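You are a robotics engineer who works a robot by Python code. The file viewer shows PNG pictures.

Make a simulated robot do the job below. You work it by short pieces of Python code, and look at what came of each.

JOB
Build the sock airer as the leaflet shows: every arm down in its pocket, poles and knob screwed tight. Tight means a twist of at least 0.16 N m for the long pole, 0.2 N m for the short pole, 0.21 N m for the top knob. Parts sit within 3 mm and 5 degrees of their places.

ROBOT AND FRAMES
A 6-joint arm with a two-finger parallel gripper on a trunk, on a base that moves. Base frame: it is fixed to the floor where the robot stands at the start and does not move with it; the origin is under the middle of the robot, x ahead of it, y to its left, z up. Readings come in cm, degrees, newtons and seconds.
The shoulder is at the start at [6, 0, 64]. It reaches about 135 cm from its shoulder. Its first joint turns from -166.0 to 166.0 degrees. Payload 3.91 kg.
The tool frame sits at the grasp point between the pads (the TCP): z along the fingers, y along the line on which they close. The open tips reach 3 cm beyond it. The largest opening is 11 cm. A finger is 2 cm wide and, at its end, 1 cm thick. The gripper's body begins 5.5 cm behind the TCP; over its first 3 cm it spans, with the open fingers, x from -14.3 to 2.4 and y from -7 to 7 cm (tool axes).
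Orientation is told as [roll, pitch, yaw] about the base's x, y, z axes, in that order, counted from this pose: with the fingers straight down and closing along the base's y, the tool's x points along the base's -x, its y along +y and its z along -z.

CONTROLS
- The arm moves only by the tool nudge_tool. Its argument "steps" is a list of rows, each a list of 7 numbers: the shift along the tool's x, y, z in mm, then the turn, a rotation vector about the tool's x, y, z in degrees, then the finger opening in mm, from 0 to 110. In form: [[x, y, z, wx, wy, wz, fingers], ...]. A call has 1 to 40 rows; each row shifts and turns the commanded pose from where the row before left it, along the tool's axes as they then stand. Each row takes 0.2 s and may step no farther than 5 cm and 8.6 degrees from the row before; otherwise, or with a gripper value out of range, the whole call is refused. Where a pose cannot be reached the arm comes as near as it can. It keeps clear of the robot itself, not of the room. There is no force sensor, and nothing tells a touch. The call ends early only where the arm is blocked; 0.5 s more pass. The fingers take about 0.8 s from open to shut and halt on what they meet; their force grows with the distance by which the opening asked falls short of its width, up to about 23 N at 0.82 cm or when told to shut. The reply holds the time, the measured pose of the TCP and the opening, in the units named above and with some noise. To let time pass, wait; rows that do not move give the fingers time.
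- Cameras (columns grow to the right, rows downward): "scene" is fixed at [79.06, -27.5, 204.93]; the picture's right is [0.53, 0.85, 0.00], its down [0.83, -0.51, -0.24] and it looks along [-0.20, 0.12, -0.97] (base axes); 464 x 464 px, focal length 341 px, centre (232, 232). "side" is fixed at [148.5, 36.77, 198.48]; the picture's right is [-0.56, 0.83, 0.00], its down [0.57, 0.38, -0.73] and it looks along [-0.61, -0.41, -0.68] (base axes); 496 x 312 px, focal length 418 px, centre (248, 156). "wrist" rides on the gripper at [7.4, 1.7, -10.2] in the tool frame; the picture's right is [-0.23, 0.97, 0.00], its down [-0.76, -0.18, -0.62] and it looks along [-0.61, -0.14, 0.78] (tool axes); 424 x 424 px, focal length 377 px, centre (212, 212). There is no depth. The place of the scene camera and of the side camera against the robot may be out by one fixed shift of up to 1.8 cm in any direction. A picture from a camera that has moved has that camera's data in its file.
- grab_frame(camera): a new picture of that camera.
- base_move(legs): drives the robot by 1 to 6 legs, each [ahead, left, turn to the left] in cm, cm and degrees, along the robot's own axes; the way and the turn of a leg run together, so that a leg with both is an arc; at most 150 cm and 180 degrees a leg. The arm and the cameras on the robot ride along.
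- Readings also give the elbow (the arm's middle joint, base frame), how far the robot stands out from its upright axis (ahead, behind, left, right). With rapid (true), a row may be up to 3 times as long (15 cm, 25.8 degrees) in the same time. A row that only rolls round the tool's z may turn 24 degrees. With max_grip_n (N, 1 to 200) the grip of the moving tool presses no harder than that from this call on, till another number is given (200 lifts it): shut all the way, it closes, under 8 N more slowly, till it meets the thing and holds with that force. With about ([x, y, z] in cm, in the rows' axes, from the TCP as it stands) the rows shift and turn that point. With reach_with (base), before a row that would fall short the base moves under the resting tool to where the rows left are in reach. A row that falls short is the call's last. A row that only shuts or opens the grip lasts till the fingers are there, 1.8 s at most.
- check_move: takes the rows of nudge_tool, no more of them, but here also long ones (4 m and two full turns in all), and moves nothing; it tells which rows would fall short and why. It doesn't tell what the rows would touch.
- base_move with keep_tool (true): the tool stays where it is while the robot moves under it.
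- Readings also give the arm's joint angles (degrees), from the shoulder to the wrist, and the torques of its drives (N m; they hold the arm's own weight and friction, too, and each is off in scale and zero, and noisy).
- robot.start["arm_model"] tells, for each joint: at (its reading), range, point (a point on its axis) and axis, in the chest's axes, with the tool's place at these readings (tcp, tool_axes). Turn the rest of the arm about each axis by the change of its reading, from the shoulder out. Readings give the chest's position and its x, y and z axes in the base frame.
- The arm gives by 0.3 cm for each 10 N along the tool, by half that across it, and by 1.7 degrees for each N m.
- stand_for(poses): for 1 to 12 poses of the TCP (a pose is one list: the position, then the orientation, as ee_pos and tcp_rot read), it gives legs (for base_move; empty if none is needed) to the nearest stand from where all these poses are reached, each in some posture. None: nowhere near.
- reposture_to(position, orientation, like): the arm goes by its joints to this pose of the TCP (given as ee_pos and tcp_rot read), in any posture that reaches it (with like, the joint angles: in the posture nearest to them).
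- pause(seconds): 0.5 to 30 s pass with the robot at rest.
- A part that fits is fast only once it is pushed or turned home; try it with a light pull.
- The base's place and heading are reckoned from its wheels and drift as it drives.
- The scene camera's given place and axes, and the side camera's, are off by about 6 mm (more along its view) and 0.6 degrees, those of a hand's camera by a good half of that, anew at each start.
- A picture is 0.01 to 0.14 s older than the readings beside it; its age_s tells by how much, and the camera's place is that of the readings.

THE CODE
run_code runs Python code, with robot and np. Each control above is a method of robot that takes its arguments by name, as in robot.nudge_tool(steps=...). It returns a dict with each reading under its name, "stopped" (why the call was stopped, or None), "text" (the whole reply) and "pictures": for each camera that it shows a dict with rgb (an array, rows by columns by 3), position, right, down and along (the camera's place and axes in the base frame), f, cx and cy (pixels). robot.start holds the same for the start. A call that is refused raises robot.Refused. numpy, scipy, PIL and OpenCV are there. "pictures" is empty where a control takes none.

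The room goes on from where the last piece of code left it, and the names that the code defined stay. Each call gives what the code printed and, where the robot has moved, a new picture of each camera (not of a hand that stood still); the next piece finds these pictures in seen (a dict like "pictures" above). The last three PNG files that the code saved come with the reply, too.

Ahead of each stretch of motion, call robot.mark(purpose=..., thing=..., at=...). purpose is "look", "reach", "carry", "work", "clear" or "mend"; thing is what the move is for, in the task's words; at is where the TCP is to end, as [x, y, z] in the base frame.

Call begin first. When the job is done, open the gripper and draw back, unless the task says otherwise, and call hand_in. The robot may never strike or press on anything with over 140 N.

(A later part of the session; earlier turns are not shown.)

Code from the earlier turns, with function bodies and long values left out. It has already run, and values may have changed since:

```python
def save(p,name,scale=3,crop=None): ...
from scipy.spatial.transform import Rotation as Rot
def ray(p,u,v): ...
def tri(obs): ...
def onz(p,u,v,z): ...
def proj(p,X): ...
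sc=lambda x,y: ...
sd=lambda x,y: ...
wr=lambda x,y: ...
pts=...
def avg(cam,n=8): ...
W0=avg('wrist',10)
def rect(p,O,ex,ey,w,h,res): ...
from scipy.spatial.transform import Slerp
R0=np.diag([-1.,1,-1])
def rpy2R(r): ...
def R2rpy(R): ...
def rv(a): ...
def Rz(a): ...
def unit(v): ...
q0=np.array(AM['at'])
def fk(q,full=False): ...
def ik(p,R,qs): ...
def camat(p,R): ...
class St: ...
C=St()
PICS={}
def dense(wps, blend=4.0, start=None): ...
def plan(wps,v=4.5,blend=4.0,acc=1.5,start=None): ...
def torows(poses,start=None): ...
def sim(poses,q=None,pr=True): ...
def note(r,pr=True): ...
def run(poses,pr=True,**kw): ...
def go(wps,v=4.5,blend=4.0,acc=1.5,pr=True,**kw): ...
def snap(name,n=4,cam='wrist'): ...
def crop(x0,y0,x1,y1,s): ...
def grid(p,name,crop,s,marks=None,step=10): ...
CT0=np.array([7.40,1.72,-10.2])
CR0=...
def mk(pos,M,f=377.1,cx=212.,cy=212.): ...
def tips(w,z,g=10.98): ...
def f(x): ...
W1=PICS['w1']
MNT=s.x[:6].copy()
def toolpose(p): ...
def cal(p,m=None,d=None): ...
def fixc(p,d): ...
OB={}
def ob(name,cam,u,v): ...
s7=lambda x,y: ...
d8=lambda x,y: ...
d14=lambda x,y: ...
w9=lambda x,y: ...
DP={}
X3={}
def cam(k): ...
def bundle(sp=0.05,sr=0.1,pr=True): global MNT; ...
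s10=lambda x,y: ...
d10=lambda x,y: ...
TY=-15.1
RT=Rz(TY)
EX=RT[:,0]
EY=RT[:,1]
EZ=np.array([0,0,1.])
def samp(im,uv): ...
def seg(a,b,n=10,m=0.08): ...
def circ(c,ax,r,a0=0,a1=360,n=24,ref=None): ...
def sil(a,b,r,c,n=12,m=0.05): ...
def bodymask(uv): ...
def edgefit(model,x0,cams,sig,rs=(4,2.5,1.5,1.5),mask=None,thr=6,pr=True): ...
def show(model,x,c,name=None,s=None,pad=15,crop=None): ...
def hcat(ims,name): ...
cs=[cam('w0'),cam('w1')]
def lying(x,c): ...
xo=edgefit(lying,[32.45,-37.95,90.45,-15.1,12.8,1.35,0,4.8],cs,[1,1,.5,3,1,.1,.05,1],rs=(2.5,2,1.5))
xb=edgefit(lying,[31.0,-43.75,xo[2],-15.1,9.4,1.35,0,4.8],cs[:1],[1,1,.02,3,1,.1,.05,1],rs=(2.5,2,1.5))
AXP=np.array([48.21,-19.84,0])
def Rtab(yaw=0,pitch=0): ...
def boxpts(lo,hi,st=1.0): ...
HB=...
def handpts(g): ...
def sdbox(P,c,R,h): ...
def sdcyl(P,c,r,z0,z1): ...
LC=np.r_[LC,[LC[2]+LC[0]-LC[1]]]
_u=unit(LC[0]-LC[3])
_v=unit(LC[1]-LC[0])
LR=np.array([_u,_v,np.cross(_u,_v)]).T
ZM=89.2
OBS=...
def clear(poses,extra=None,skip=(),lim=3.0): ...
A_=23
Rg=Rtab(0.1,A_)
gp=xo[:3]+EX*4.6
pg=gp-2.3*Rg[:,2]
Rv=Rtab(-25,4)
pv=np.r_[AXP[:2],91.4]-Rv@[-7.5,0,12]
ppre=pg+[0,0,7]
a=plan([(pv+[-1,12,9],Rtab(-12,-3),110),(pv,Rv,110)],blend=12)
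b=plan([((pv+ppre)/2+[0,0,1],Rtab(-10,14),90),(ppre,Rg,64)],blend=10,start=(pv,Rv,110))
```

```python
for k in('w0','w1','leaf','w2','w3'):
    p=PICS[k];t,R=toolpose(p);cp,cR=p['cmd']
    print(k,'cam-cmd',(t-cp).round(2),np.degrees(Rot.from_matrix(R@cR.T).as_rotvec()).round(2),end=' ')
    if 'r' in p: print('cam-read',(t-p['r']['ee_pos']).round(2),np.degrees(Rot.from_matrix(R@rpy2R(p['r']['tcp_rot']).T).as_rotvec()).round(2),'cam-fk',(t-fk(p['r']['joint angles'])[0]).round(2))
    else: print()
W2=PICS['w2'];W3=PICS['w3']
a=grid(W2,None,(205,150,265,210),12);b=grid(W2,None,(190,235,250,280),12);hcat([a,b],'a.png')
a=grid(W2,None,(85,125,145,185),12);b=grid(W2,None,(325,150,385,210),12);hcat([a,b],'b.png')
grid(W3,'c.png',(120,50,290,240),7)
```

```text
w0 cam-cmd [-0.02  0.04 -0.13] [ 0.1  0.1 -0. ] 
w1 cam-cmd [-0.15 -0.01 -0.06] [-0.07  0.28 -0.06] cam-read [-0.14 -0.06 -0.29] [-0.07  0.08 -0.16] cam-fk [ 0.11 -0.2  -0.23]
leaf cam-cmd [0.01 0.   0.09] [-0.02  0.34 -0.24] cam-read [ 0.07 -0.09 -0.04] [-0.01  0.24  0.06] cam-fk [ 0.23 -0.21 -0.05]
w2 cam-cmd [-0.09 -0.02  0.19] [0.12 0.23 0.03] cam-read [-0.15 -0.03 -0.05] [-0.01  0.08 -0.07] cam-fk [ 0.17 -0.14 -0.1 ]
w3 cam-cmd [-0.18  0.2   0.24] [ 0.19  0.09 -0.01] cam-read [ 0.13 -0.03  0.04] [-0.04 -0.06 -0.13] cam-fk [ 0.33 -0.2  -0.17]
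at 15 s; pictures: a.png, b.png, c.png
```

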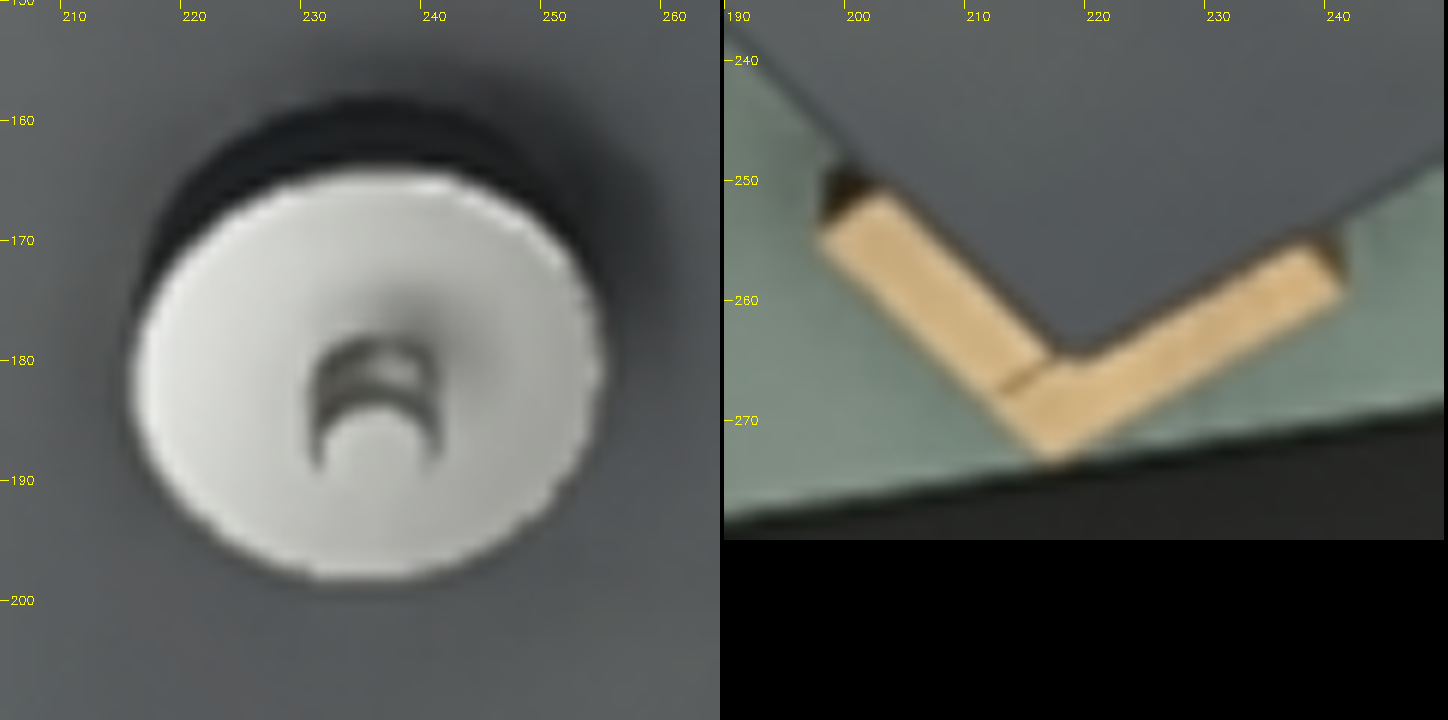

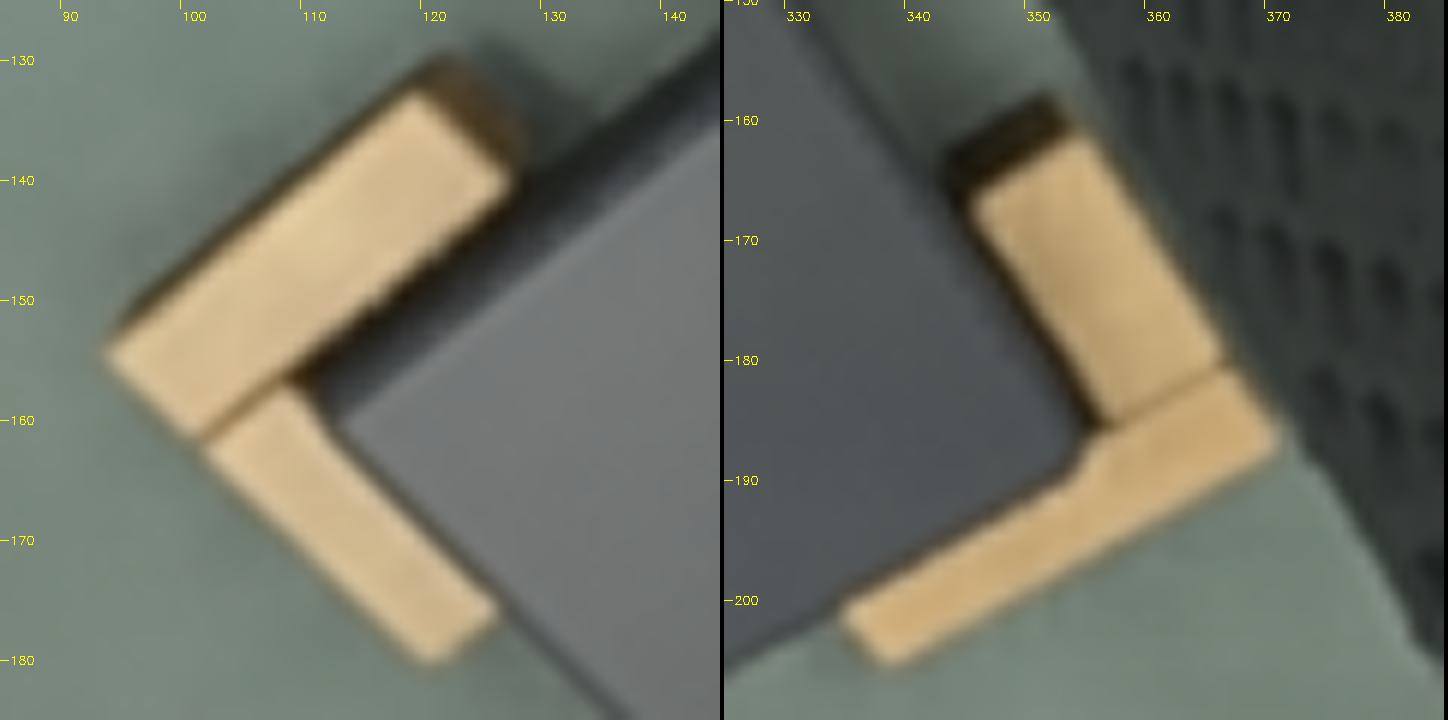

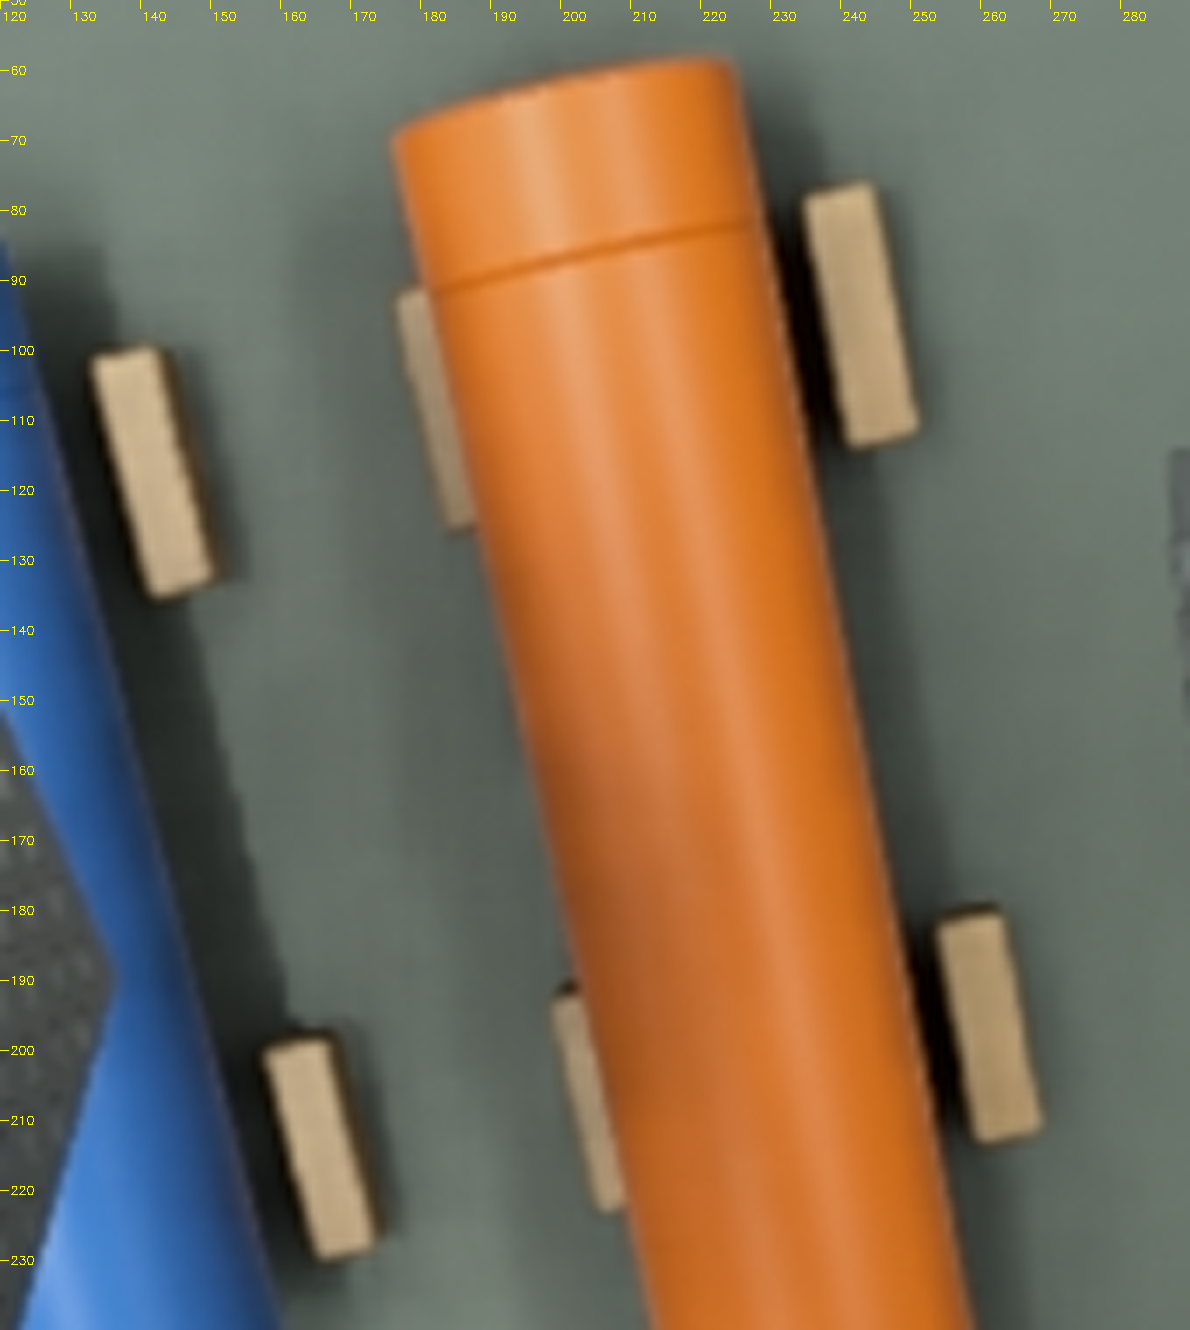

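```python
ob('boss','w2',205+366/12,150+376/12);ob('brfr','w2',190+(1052-724)/12,235+467/12);ob('brfl','w2',325+(1283-724)/12,150+443/12)
ob('brfr2','w2',190+(1350-724)/12,235+289/12);ob('brfr2','w1',*w9(321,1065))
ob('brfr3','w2',190+(817-724)/12,235+238/12);ob('brfr3','w1',*w9(90,845))
ob('brfl2','w2',325+(888-724)/12,150+669/12);ob('brfl2','w1',*w9(1041,1087))
ob('brfl3','w2',325+(1083-724)/12,150+134/12);ob('brfl3','w1',*w9(1291,883))
ob('brnl3','w2',863/3,162/3);ob('brnl3','w1',*w9(1463,49))
ob('brnr','w2',85+102/12,125+354/12);ob('brnr','scene',*s7(734,180));ob('brnr','side',*d14(800,130))
ob('stud','w2',205+376/12,150+452/12);ob('stud','w1',*w9(742,545))
w7=lambda x,y:(120+x/7,50+y/7);w8=lambda x,y:(200+x/8,30+y/8)
ob('cr','w3',*w7(1043,1130));ob('cr2','w3',*w7(1001,911));ob('cr','w0',*w8(1117,794));ob('cr2','w0',*w8(1147,680))
ob('cr3','w3',*w7(919,434));ob('cr3','w0',*w8(1222,417));ob('cr4','w3',*w7(872,182));ob('cr4','w0',*w8(1254,280))
ob('cb','w3',*w7(376,1247));ob('cb','w0',*w8(743,784));ob('cb2','w3',*w7(328,1038));ob('cb2','w0',*w8(762,664))
ob('cb3','w3',*w7(213,584));ob('cb3','w0',*w8(813,403));ob('cb4','w3',*w7(156,346));ob('cb4','w0',*w8(834,262))
ob('cl','w3',*w7(599,1212));ob('cl','w0',*w8(869,784));ob('cl3','w3',*w7(449,531));ob('cl3','w0',*w8(948,408))
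bundle(0.1,0.12)
for k in('w1','w2','w3'):
    p=PICS[k];c=cam(k);t,R=c['t'],c['R'];cp,cR=p['cmd']
    print(k,'true-cmd',(t-cp).round(2),'true-read',(t-p['r']['ee_pos']).round(2),'true-fk',(t-fk(p['r']['joint angles'])[0]).round(2),'true-cam',DP[k].round(2))
cs=[cam('w0'),cam('w1'),cam('w3')]
xo=edgefit(lying,xo,cs,[1,1,.5,3,1,.1,.05,1],rs=(3,2,1.5))
xb=edgefit(lying,xb,[cs[0],cs[2]],[1,1,.5,3,1,.1,.05,1],rs=(3,2,1.5))
def bossm(x,c):
    a=x[:3];v=c['position']-a
    return [circ(a,EZ,x[3],0,345,24),circ(a-[0,0,x[4]],EZ,x[3],-50,50,9,v),circ(a+[0,0,x[5]],EZ,x[6],-70,70,7,v),circ(a,EZ,x[7],-70,70,7,v)]
cs2=[cam('w1'),cam('w2')]
xs=edgefit(bossm,np.r_[X3['boss'],1.5,0.9,X3['stud'][2]-X3['boss'][2],0.3,0.4],cs2,[.3]*8,rs=(1.5,1.2,1))
hcat([show(bossm,xs,cs2[0],s=9),show(bossm,xs,cs2[1],s=9),show(lying,xo,cs[2],s=3)],'a.png')
```

```text
otip [ 48.75 -42.35  90.41] {'w0': [-0.0, 0.1], 'w1': [-0.0, -0.1], 'scene': [0.5, 0.8], 'side': [0.2, -0.3]}
a1 [ 55.76 -40.59  92.14] {'w0': [0.0, -0.0], 'w1': [0.1, 0.0], 'scene': [-0.2, 0.0]}
a2 [ 56.63 -37.54  92.12] {'w0': [0.0, -0.0], 'w1': [-0.0, 0.0]}
a3 [ 57.42 -34.42  92.16] {'w0': [0.0, -0.1], 'w1': [-0.0, 0.0], 'scene': [0.0, 0.0]}
a4 [ 58.25 -31.32  92.15] {'w0': [0.0, 0.0], 'w1': [-0.0, -0.0], 'scene': [0.1, 0.0]}
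cr [ 41.78 -38.15  89.69] {'w0': [0.1, 0.0], 'w1': [0.1, -0.1], 'w3': [-0.0, 0.1]}
cr2 [ 39.87 -37.65  89.7 ] {'w0': [0.1, -0.4], 'w1': [-0.1, 0.2], 'w3': [0.0, 0.0]}
matnr [ 25.14 -56.24  88.7 ] {'scene': [-0.0, 0.0], 'w0': [0.0, -0.0]}
matfr [ 69.14 -68.36  88.83] {'scene': [0.0, -0.1], 'side': [-0.1, -0.0]}
matfl [ 84.72 -10.76  88.98] {'scene': [0.1, -0.2], 'side': [-0.2, 0.0]}
knob [ 30.12 -49.04  91.46] {'scene': [-0.1, -0.3], 'side': [-0.1, 0.2], 'w0': [-0.0, 0.0]}
ohub [ 46.01 -56.41  92.5 ] {'scene': [0.3, -0.1], 'side': [0.2, 0.0], 'w0': [-0.1, 0.1]}
bhub [ 59.04 -57.44  92.5 ] {'scene': [-0.1, 0.0], 'side': [0.2, 0.2], 'w0': [-0.0, 0.1]}
btip [ 43.75 -47.24  90.61] {'scene': [-0.1, 0.1], 'side': [-0.5, -0.1], 'w0': [0.1, -0.1]}
boss [ 48.25 -19.83  91.3 ] {'scene': [-0.0, -0.1], 'side': [0.1, 0.0], 'w1': [-0.1, -0.0], 'w2': [0.1, 0.0]}
brfr [ 53.51 -28.87  89.79] {'scene': [-0.2, 0.1], 'side': [-0.3, -0.2], 'w1': [0.2, 0.0], 'w2': [-0.1, -0.1]}
brfl [ 57.27 -14.62  89.79] {'scene': [0.5, -0.0], 'side': [0.1, -0.0], 'w1': [-0.1, -0.0], 'w2': [0.0, 0.0]}
a11 [64.01 -9.77 92.24] {'scene': [-0.3, 0.2], 'side': [0.2, 0.1], 'w1': [0.0, 0.0]}
brfr2 [ 54.17 -26.16  89.79] {'w2': [0.2, 0.1], 'w1': [-0.1, -0.3]}
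brfr3 [ 50.82 -28.16  89.73] {'w2': [-0.2, -0.1], 'w1': [0.1, 0.3]}
brfl2 [ 56.58 -17.28  89.83] {'w2': [0.1, 0.0], 'w1': [-0.1, -0.1]}
brfl3 [ 54.62 -13.94  89.78] {'w2': [-0.1, -0.1], 'w1': [0.1, 0.2]}
brnl3 [ 45.73 -11.51  89.8 ] {'w2': [0.1, 0.1], 'w1': [-0.0, -0.2]}
brnr [ 39.27 -25.02  89.73] {'w2': [-0.0, 0.0], 'scene': [0.0, -0.1], 'side': [-0.1, 0.1]}
stud [ 48.26 -19.82  92.17] {'w2': [-0.1, -0.1], 'w1': [0.1, 0.2]}
cr3 [ 36.01 -36.58  89.73] {'w3': [0.1, -0.1], 'w0': [-0.3, 0.2]}
cr4 [ 34.1  -36.09  89.69] {'w3': [-0.0, 0.0], 'w0': [0.0, -0.0]}
cb [ 40.17 -43.91  89.82] {'w3': [-0.0, 0.1], 'w0': [0.1, -0.2]}
cb2 [ 38.32 -43.42  89.67] {'w3': [-0.0, 0.1], 'w0': [0.1, -0.1]}
cb3 [ 34.44 -42.36  89.77] {'w3': [0.0, -0.1], 'w0': [-0.1, 0.1]}
cb4 [ 32.54 -41.88  89.62] {'w3': [0.0, -0.0], 'w0': [-0.0, 0.0]}
cl [ 40.77 -41.98  89.67] {'w3': [0.0, -0.1], 'w0': [-0.1, 0.3]}
cl3 [ 34.96 -40.4   89.66] {'w3': [-0.1, 0.1], 'w0': [0.2, -0.2]}
cost 16.229031334739535 mnt [-0.184  0.18   0.236  0.104  0.009 -0.006  0.959  2.976] fix [ 0.09  0.74 -0.55  0.61  0.22  0.4  -0.05  0.03  0.1   0.05 -0.28 -0.27] {'w0': [-0.03, -0.01, -0.01, -0.03, 0.02, 0.02], 'w1': [0.05, -0.0, 0.0, 0.0, -0.02, 0.04], 'w2': [-0.03, -0.01, -0.03, 0.01, 0.01, -0.06], 'w3': [0.02, 0.02, 0.03, 0.0, -0.01, -0.01]}
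w1 true-cmd [-0.1  -0.01 -0.06] true-read [-0.09 -0.06 -0.29] true-fk [ 0.16 -0.2  -0.23] true-cam [ 0.05 -0.    0.    0.   -0.02  0.04]
w2 true-cmd [-0.13 -0.03  0.16] true-read [-0.18 -0.04 -0.07] true-fk [ 0.14 -0.15 -0.12] true-cam [-0.03 -0.01 -0.03  0.01  0.01 -0.06]
w3 true-cmd [-0.15  0.22  0.27] true-read [ 0.15 -0.01  0.07] true-fk [ 0.36 -0.18 -0.14] true-cam [ 0.02  0.02  0.03  0.   -0.01 -0.01]
fit [ 32.554 -37.96   90.369 -15.144  12.911   1.335   0.416   4.8  ] n 150 medres 0.14 inl 0.99
fit [ 3.0985e+01 -4.3744e+01  9.0351e+01 -1.5018e+01  9.4770e+00  1.3210e+00
 -1.0000e-03  4.8000e+00] n 131 medres 0.18 inl 0.9
fit [ 48.275 -19.826  91.331   1.384   0.891   0.78    0.27    0.317] n 88 medres 0.14 inl 0.99
at 15 s; pictures: a.png
```

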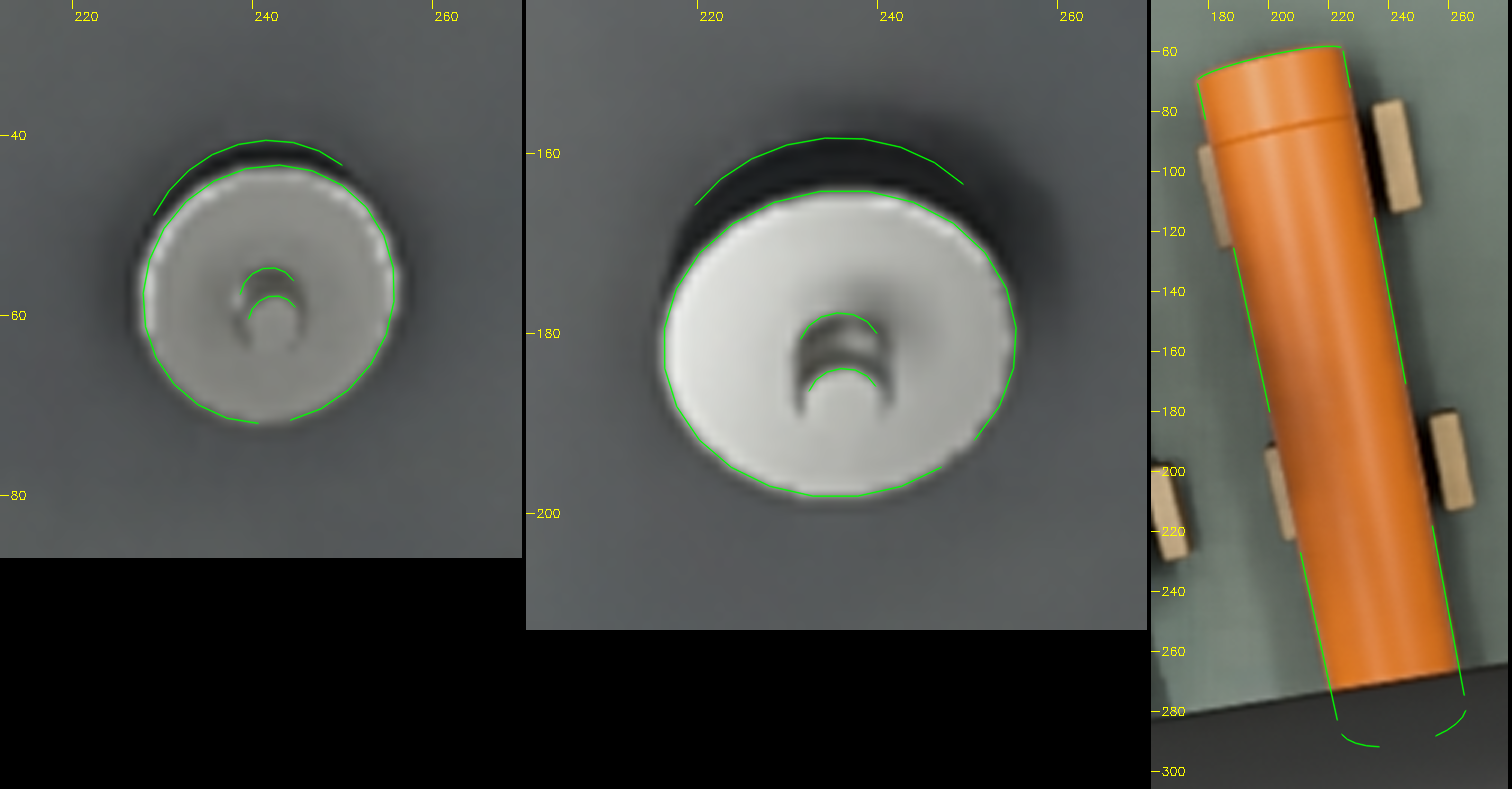

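```python
AXP=np.array([48.27,-19.83,0]);ZB=91.32;ZM=89.03
def true(pr=True):
    p=robot.grab_frame(camera='wrist')['pictures']['wrist'];t,R=toolpose(p)
    C.t,C.tR=t,R;C.e=t-C.p;C.er=np.degrees(Rot.from_matrix(R@C.R.T).as_rotvec())
    if pr: print('true',t.round(2),'true-cmd',C.e.round(2),C.er.round(2))
    return t,R
ob_=np.array([32.55,-37.96,90.39])
Rg=Rtab(0,A_);gp=ob_+EX*4.5;pg=gp-2.22*Rg[:,2]
true()
go([(pg-[-0.13,0.15,0.2]+[0,0,3],Rg,46),(pg-[-0.13,0.15,0.2],Rg,46)],v=2.5,acc=1.0)
t,R=true();print('off',((t-pg)@RT).round(2))
snap('w4');save(PICS['w4'],'a.png',3,(0,0,424,310))
```

```text
true [ 37.63 -39.21  99.9 ] true-cmd [-0.18  0.2   0.24] [ 0.19  0.09 -0.01]
t 17.0 stop None pos [37.61, -39.44, 92.43] err [-0.25  0.07  0.2 ] [0.14 0.17 0.26] gap 4.61 q [46.6, -1.2, 0.0, 108.6, -11.9, 92.5, -30.1] tq [0.79, -22.86, -1.54, -17.42, -0.04, 0.49, -0.09]
true [ 37.63 -39.53  92.25] true-cmd [-0.23 -0.02  0.02] [0.16 0.29 0.07]
off [-0.05 -0.19 -0.18]
at 17 s; pictures: scene, wrist, side, a.png
```

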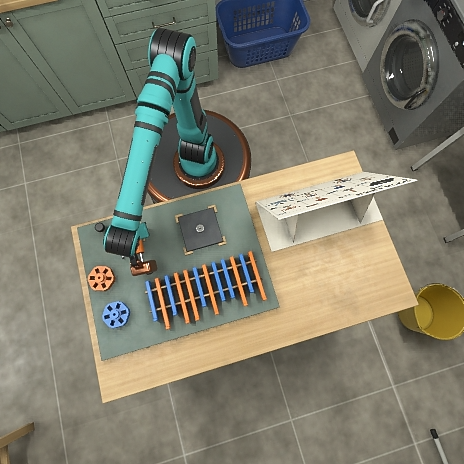

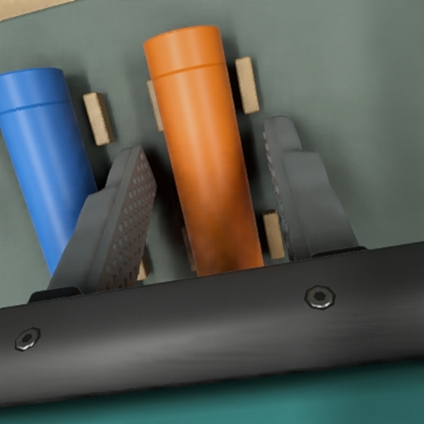

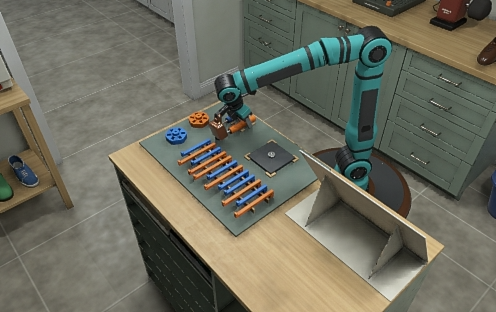

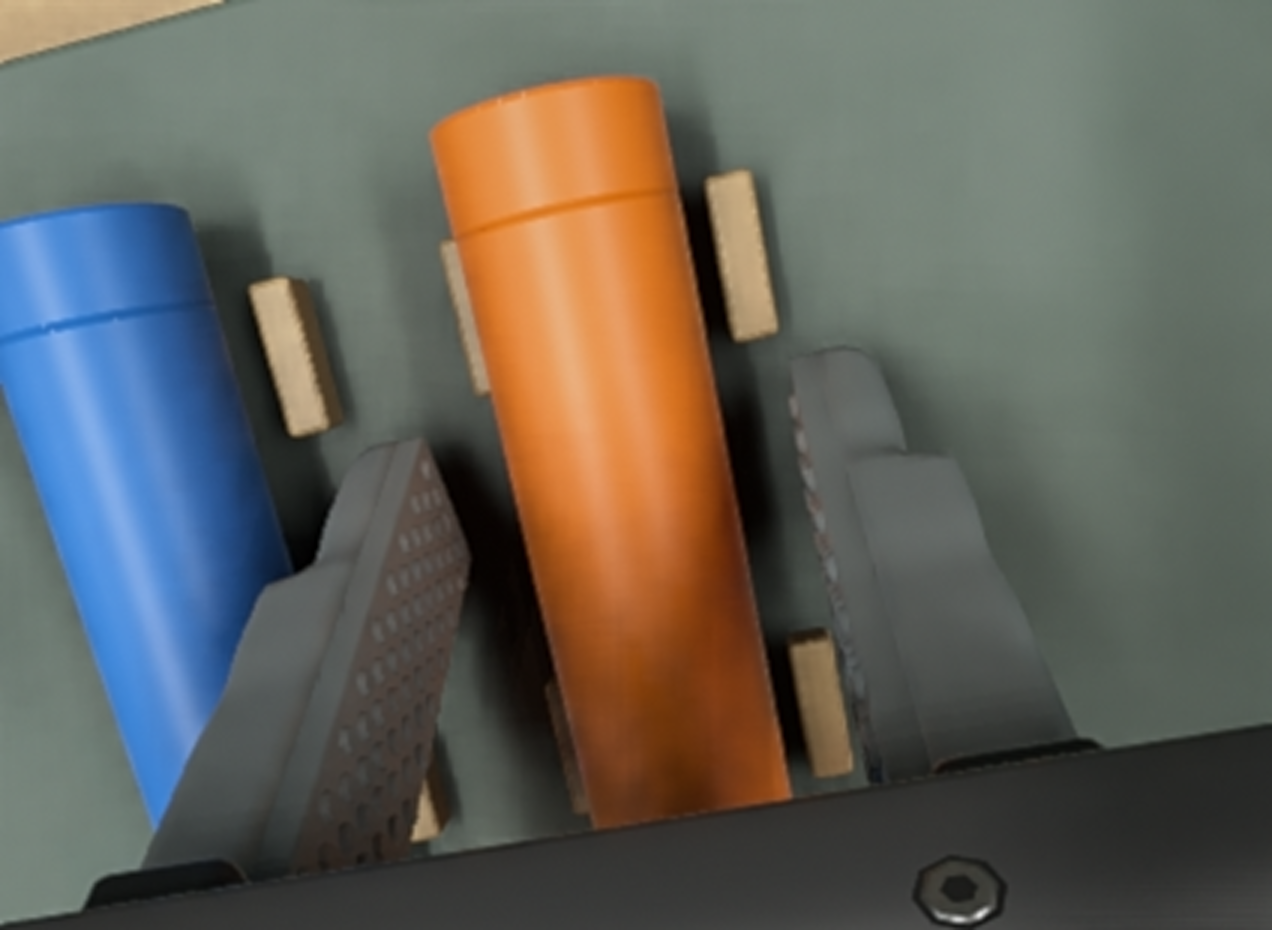

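```python
def toolcam(p):
    c=mk(CT0+MNT[:3],CR0@rv(MNT[3:6]));c['rgb']=p['rgb'];return c
def inhand(x,c):
    # bottom centre in tool frame, angle about y (a), angle about z, radius
    a=x[:3];d=Rz(x[4])@np.array([-np.cos(np.radians(x[3])),0,-np.sin(np.radians(x[3]))]);r=x[5];v=c['position']-a
    return sil(a,a+d*3.0,r,c,14)+sil(a+d*3.0,a+d*6.5,r,c,10)+[circ(a,d,r,-75,75,16,v)]
t,R=true(False);b0=R.T@(ob_-t);print(b0)
x4=edgefit(inhand,np.r_[b0,23.3,0,1.34],[toolcam(PICS['w4'])],[.5,.5,.5,1,1,.01],rs=(4,2,1.5))
def grip(g,shift=(0,0,0),**kw):
    poses=[]
    if np.linalg.norm(shift)>0: poses.append((C.p+np.array(shift),C.R,max(g,C.g-8) if g<C.g else C.g))
    poses.append((C.p+np.array(shift),C.R,g));return run(poses,**kw)
grip(0,EY*(x4[1]*0.5+0.19*0.5)+[0,0,0.03])
t,R=true();snap('w5',6)
x5=edgefit(inhand,np.r_[x4[0],0,x4[2:]],[toolcam(PICS['w5'])],[.5,.5,.5,1,1,.01],rs=(4,2,1.5))
hcat([show(inhand,x4,toolcam(PICS['w4']),s=4),show(inhand,x5,toolcam(PICS['w5']),s=4)],'a.png')
```

```text
[4.14420479 0.19531214 3.81372272]
fit [ 4.109  0.111  3.958 24.664  0.062  1.339] n 64 medres 0.14 inl 1.0
t 17.7 stop None pos [37.73, -39.33, 92.26] err [-0.17  0.03 -0.  ] [-0.03 -0.1  -0.  ] gap 2.58 q [46.5, -1.3, 0.0, 108.7, -11.7, 92.4, -29.9] tq [0.08, -23.38, -1.46, -19.12, -0.23, 0.4, 0.09]
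true [ 37.65 -39.34  92.28] true-cmd [-0.25  0.03  0.02] [ 0.06  0.1  -0.05]
fit [ 4.144e+00 -6.000e-03  3.964e+00  2.464e+01 -2.290e-01  1.339e+00] n 55 medres 0.18 inl 0.96
at 18 s; pictures: scene, wrist, side, a.png
```

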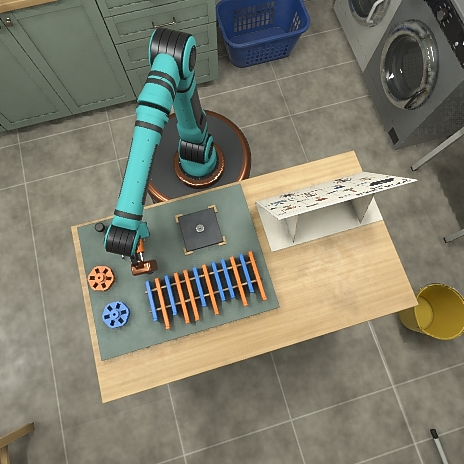

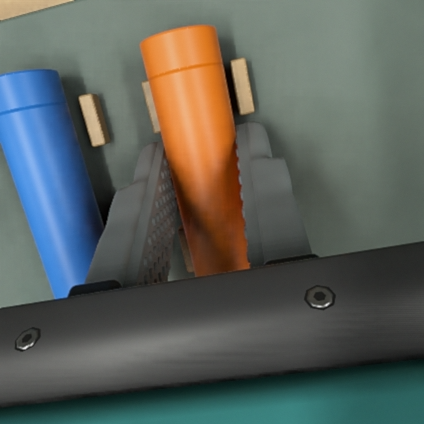

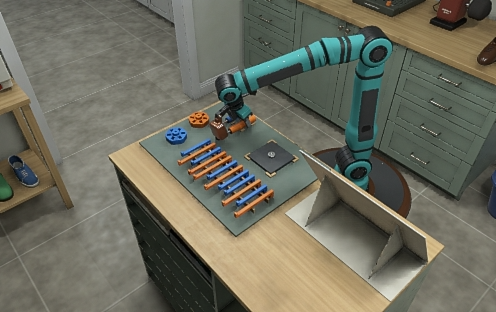

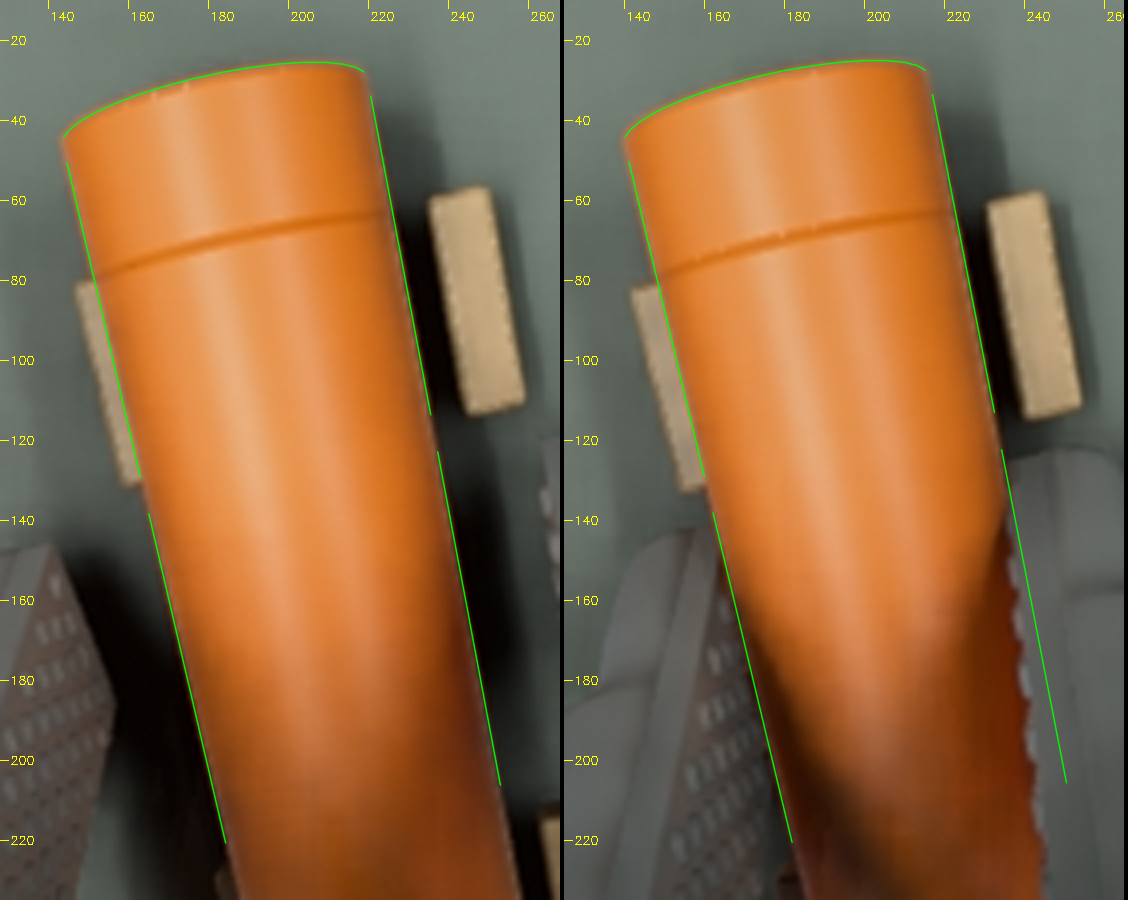

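```python
def rectl(c,R,hx,hy,n=6,m=0.2,sides=(0,1,2,3)):
    P=[np.asarray(c)+R@[sx*hx,sy*hy,0] for sx,sy in((-1,-1),(1,-1),(1,1),(-1,1))];return [seg(P[i],P[(i+1)%4],n,m) for i in sides]
def chocks(x,c):
    # x: origin(3) at long pole bottom/chock top, yaw, lateral centre, half width, half len, spacing, pole pitch
    R=Rz(x[3]);out=[]
    for dy in (0,-x[8]):
        for s_ in(2,2+x[7]):
            out+=rectl(x[:3]+R@[s_,dy+x[4],0],R,x[6],x[5])
    return out
ks=['w0','w1','w3','w4']
cs=[cam(k) for k in ks]
xc=edgefit(chocks,[32.55,-37.96,89.7,-15.1,1.7,0.27,1.0,6,6],cs,[.5,.5,.5,1,.001,.1,.1,.2,.2],rs=(2.5,1.5,1.5))
for k,c in zip(ks,cs):
    print(k,end=' ');d=edgefit(lambda d,c:chocks(np.r_[xc[:3]+d,xc[3:]],c),[0,0,0],[c],[.3,.3,.3],rs=(1.5,1.5))
xo=edgefit(lying,np.r_[ob_,-15.1,13,1.33,0,4.8],cs,[1,1,.5,3,1,.1,.005,1],rs=(3,2,1.5))
c=cam('w5');print(c['R'].T@(xo[:3]-c['t']))
hcat([show(chocks,xc,cs[2],s=4),show(chocks,xc,cs[3],s=4)],'a.png')
```

```text
fit [ 32.592 -37.729  89.769 -15.165   1.7     0.282   0.973   5.977   6.098] n 216 medres 0.13 inl 0.82
w0 fit [ 0.122  0.111 -0.279] n 96 medres 0.19 inl 0.93
w1 fit [-0.005  0.051  0.099] n 24 medres 0.04 inl 1.0
w3 fit [ 0.016 -0.004 -0.078] n 80 medres 0.1 inl 0.9
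w4 fit [-0.037  0.033 -0.2  ] n 57 medres 0.21 inl 0.79
fit [ 32.529 -38.004  90.485 -14.931  12.927   1.303   0.      4.8  ] n 190 medres 0.22 inl 0.8
[ 4.15896679 -0.05316383  3.72935837]
at 18 s; pictures: a.png
```

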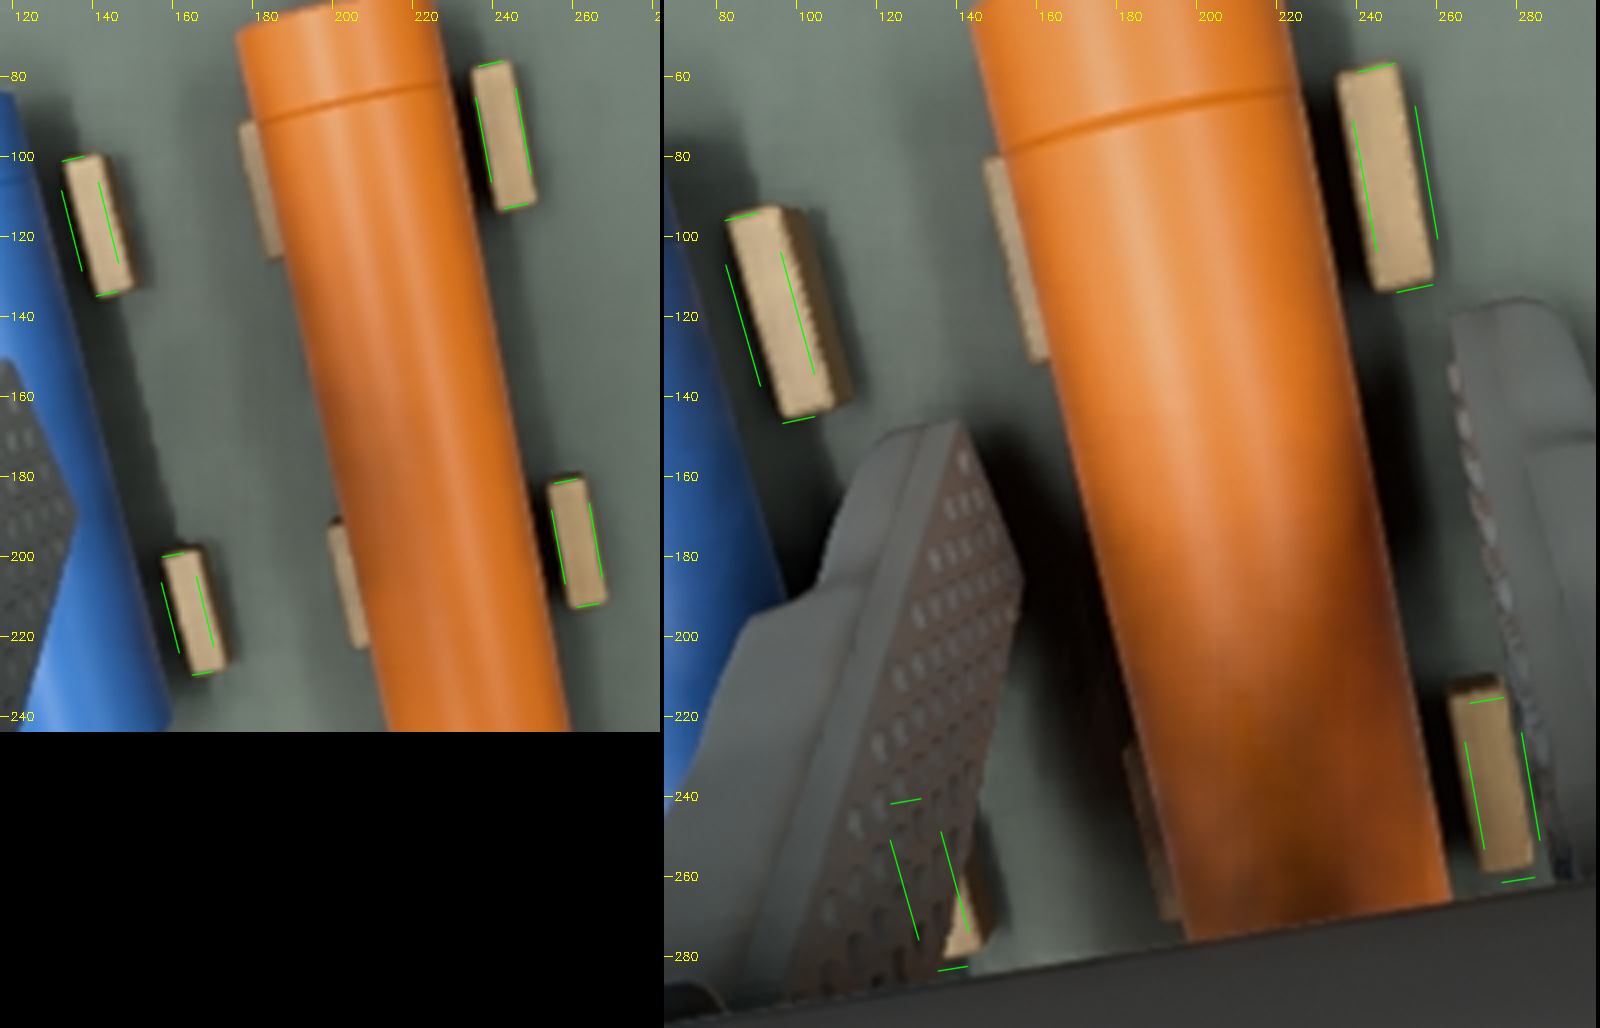

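```python
def lineedge(p,a,b,n=40,r=3):
    im=np.asarray(p['rgb'],float);a=np.array(a,float);b=np.array(b,float);d=unit(b-a);nr=np.array([-d[1],d[0]])
    uv=seg(a,b,n,0.02);ts=np.arange(-r-1,r+1.01,0.125);pf=samp(im,uv[:,None]+ts[None,:,None]*nr)@[.3,.59,.11]
    g=np.abs(pf[:,8:]-pf[:,:-8]);tt=ts[4:-4];i=g.argmax(1);w=np.clip(g-0.6*g.max(1)[:,None],0,None)*(np.abs(tt[None]-tt[i][:,None])<1.3)
    off=(w*tt).sum(1)/w.sum(1);t=np.linspace(-1,1,n);c=np.polyfit(t,off,2);return c.round(2),np.std(off-np.polyval(c,t)).round(2)
print(lineedge(W3,(0,70.5),(276,0.5)))
print(lineedge(W0,(164,22.5),(424,31)))
print(lineedge(W0,(142,8),(160.5,280)))
print(lineedge(W1,(62,261),(260,264.3)))
print(lineedge(W3,(0,308),(424,243)))
print(lineedge(W2,(2,123),(123,2)))
a=grid(PICS['w4'],None,(75,80,125,155),12);b=grid(PICS['w4'],None,(225,50,275,125),12);c=grid(PICS['w4'],None,(250,200,295,275),12);hcat([a,b,c],'a.png')
```

```text
(array([-0.04,  0.03,  0.02]), np.float64(0.13))
(array([ 0.12,  0.7 , -1.02]), np.float64(0.52))
(array([-0.19, -0.46,  0.3 ]), np.float64(0.15))
(array([ 1.06,  0.41, -0.27]), np.float64(1.17))
(array([-0.96, -0.64, -0.88]), np.float64(0.61))
(array([-0.17,  0.16, -0.4 ]), np.float64(0.07))
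at 18 s; pictures: a.png
```

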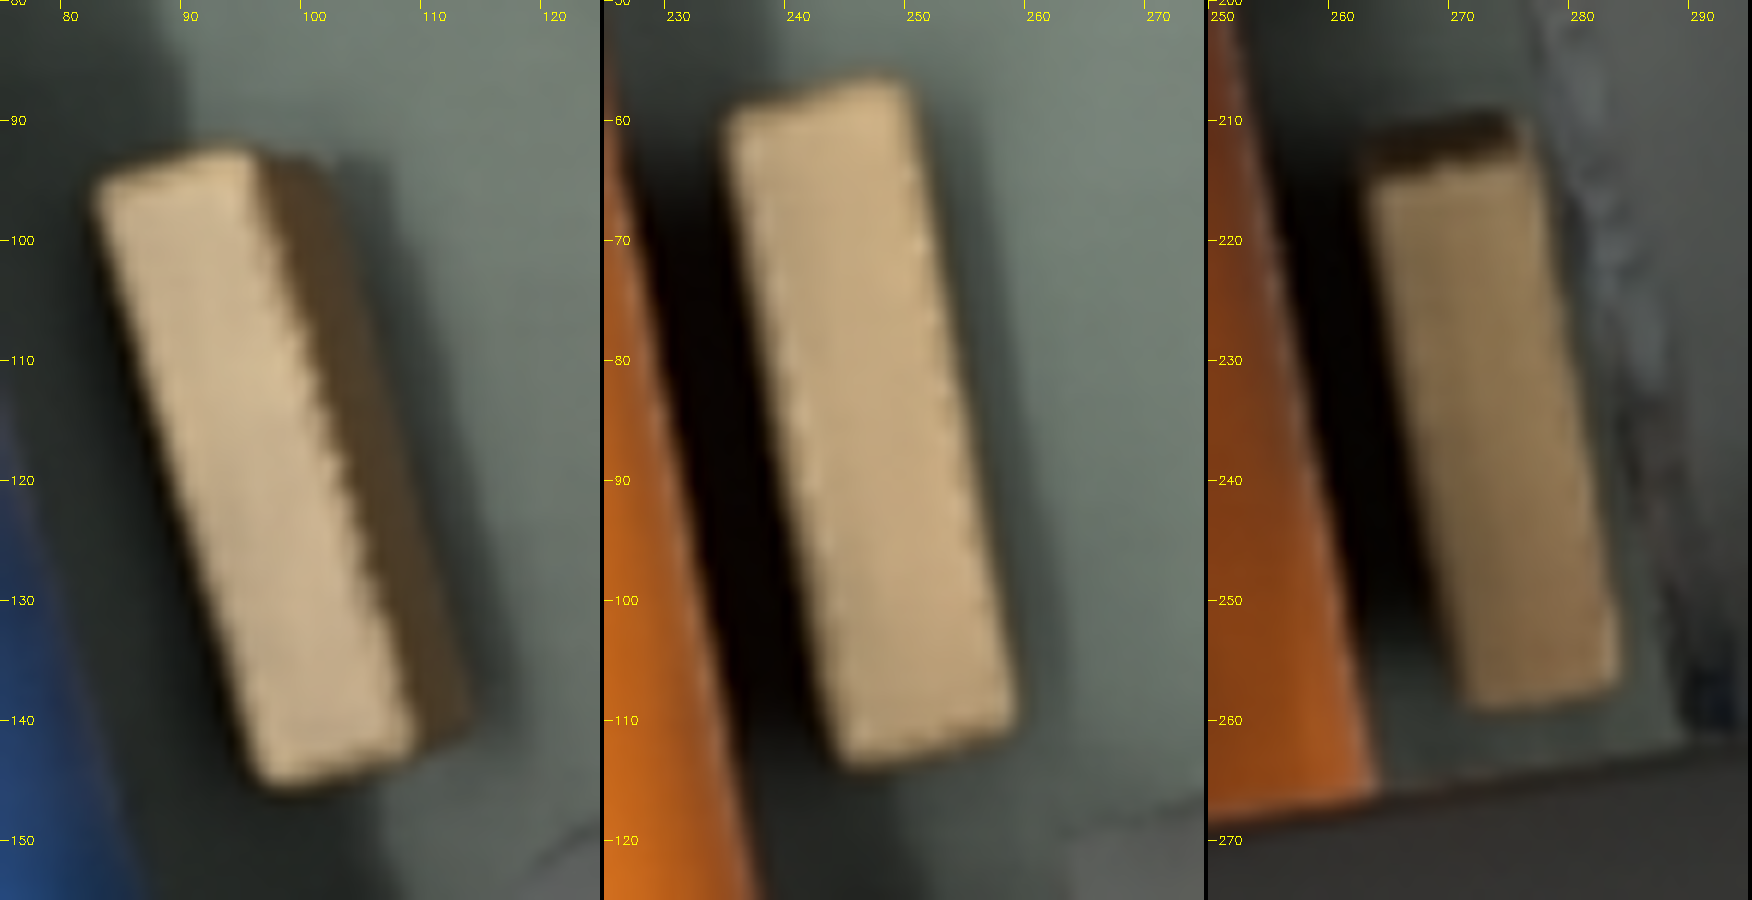

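```python
ob('cb4','w4',75+252/12,80+147/12);ob('cb3','w4',75+420/12,80+748/12)
ob('cr4','w4',225+(908-604)/12,50+75/12);ob('cr3','w4',225+(1020-604)/12,50+724/12)
ob('cr2','w4',250+(1536-1208)/12,200+158/12);ob('cr','w4',250+(1624-1208)/12,200+684/12)
bundle(0.1,0.12,pr=False)
for n in('cb4','cb3','cr4','cr3','cr2','cr','boss','otip'): print(n,X3[n].round(2),{c:(proj(cam(c),X3[n])-uv).round(1).tolist() for c,uv in OB[n].items()})
cs=[cam(k) for k in ks]
xo=edgefit(lying,np.r_[ob_,-15.1,13,1.33,0,4.8],cs,[1,1,.5,3,1,.1,.005,1],rs=(3,2,1.5))
c=cam('w4');print(c['R'].T@(xo[:3]-c['t']))
edgefit(inhand,np.r_[x5[:3],23.2,0,1.33],[toolcam(PICS['w5'])],[.5,.5,.5,.01,1,.001],rs=(2,1.5))
```

```text
cost 20.297459836844638 mnt [-0.199  0.19   0.226  0.157 -0.037 -0.019  0.958  2.972] fix [ 0.14  0.69 -0.49  0.62  0.23  0.4   0.07  0.06  0.15  0.06 -0.27 -0.28] {'w0': [-0.06, -0.03, 0.0, -0.03, 0.02, 0.02], 'w1': [0.05, -0.0, -0.02, 0.02, -0.02, 0.03], 'w2': [-0.04, -0.01, -0.05, 0.01, 0.01, -0.06], 'w3': [0.0, -0.0, -0.01, 0.0, -0.0, -0.03], 'w4': [0.05, 0.04, 0.09, -0.0, -0.0, 0.03]}
cb4 [ 32.5  -41.91  89.57] {'w3': [-0.1, 0.0], 'w0': [-0.0, 0.1], 'w4': [0.1, -0.0]}
cb3 [ 34.4  -42.38  89.67] {'w3': [0.3, -0.3], 'w0': [-0.1, -0.0], 'w4': [-0.1, 0.2]}
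cr4 [ 34.08 -36.11  89.6 ] {'w3': [0.1, 0.2], 'w0': [-0.0, -0.0], 'w4': [-0.1, -0.1]}
cr3 [ 35.96 -36.61  89.7 ] {'w3': [-0.2, -0.4], 'w0': [-0.3, 0.2], 'w4': [0.2, 0.1]}
cr2 [ 39.85 -37.68  89.68] {'w0': [0.2, -0.2], 'w1': [-0.1, 0.4], 'w3': [0.2, 0.3], 'w4': [-0.2, -0.3]}
cr [ 41.75 -38.19  89.6 ] {'w0': [-0.1, -0.1], 'w1': [0.1, -0.2], 'w3': [-0.2, -0.0], 'w4': [0.1, 0.1]}
boss [ 48.24 -19.84  91.25] {'scene': [-0.0, -0.1], 'side': [0.1, 0.0], 'w1': [-0.1, -0.0], 'w2': [0.1, 0.0]}
otip [ 48.74 -42.39  90.34] {'w0': [-0.0, 0.1], 'w1': [-0.0, -0.1], 'scene': [0.5, 0.8], 'side': [0.2, -0.3]}
fit [ 32.53  -37.993  90.355 -15.167  12.925   1.342   0.      4.8  ] n 194 medres 0.16 inl 0.95
[4.13909104 0.11074152 3.94823244]
fit [ 4.196e+00  1.300e-02  3.839e+00  2.320e+01 -7.100e-02  1.330e+00] n 55 medres 0.2 inl 0.91
at 18 s; pictures: none, as the robot has not moved
```

```python
AXP=np.array([48.25,-19.84,0]);ZB=91.27;ZM=89.0
HP=np.array([4.15,0,3.92]);HA=23.2
def polepose(yaw,zb,xy=None):
    R=Rtab(yaw,HA-90);b=np.r_[AXP[:2] if xy is None else xy,zb];return b-R@HP,R
def polepts(L):
    d=np.array([-np.cos(np.radians(HA)),0,-np.sin(np.radians(HA))])
    return np.concatenate([circ(HP+d*s_,d,1.34,0,330,12) for s_ in np.linspace(0,L,8)]+[[HP+d*(L+4.2)]])
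Y0=80
ph,Rh=polepose(Y0,92.65)
wps=[(C.p+[0,0,5.5],C.R,0),((C.p+ph)/2+[0,-1,7],Slerp([0,1],Rot.from_matrix([C.R,Rh]))(0.55).as_matrix(),0),(ph+[0,0,3.5],Rh,0),(ph,Rh,0)]
a=plan(wps,v=4,blend=[2.5,12,2.5],acc=1.0);sim(a);clear([(p,R,26) for p,R,g in a[2:]],polepts(13))
robot.mark(purpose='carry',thing='long pole',at=polepose(Y0,91.8)[0].round(1).tolist())
run(a);t,R=true();print('bottom',(t+R@HP).round(2))
snap('w6',6);save(PICS['w6'],'a.png',3,(0,0,424,310))
S2=avg('scene',6);D2=avg('side',6)
hcat([grid(S2,None,(110,170,240,280),6),grid(D2,None,(210,75,320,185),6)],'b.png')
```

```text
sim 22 ok True min [  46.3   -8.2    0.   103.7  -11.7   92.  -121.3] max [ 52.6  -0.9   0.  118.6  59.1 102.3 -29.8] end [  49.2   -5.3    0.   118.6   58.7  100.9 -121.3] maxstep 5.5
clear {('held', 'base'): 0.25}
t 22.6 stop None pos [47.17, -21.42, 98.51] err [-0.25  0.2   0.5 ] [-0.04  0.15 -0.12] gap 2.58 q [49.3, -6.1, 0.0, 118.8, 58.7, 101.2, -120.9] tq [0.34, -18.97, -2.02, -17.81, 1.14, 0.84, 0.15]
true [ 47.13 -21.37  98.33] true-cmd [-0.28  0.25  0.32] [-0.    0.32 -0.09]
bottom [ 47.94 -19.59  92.96]
at 23 s; pictures: scene, wrist, side, a.png, b.png
```

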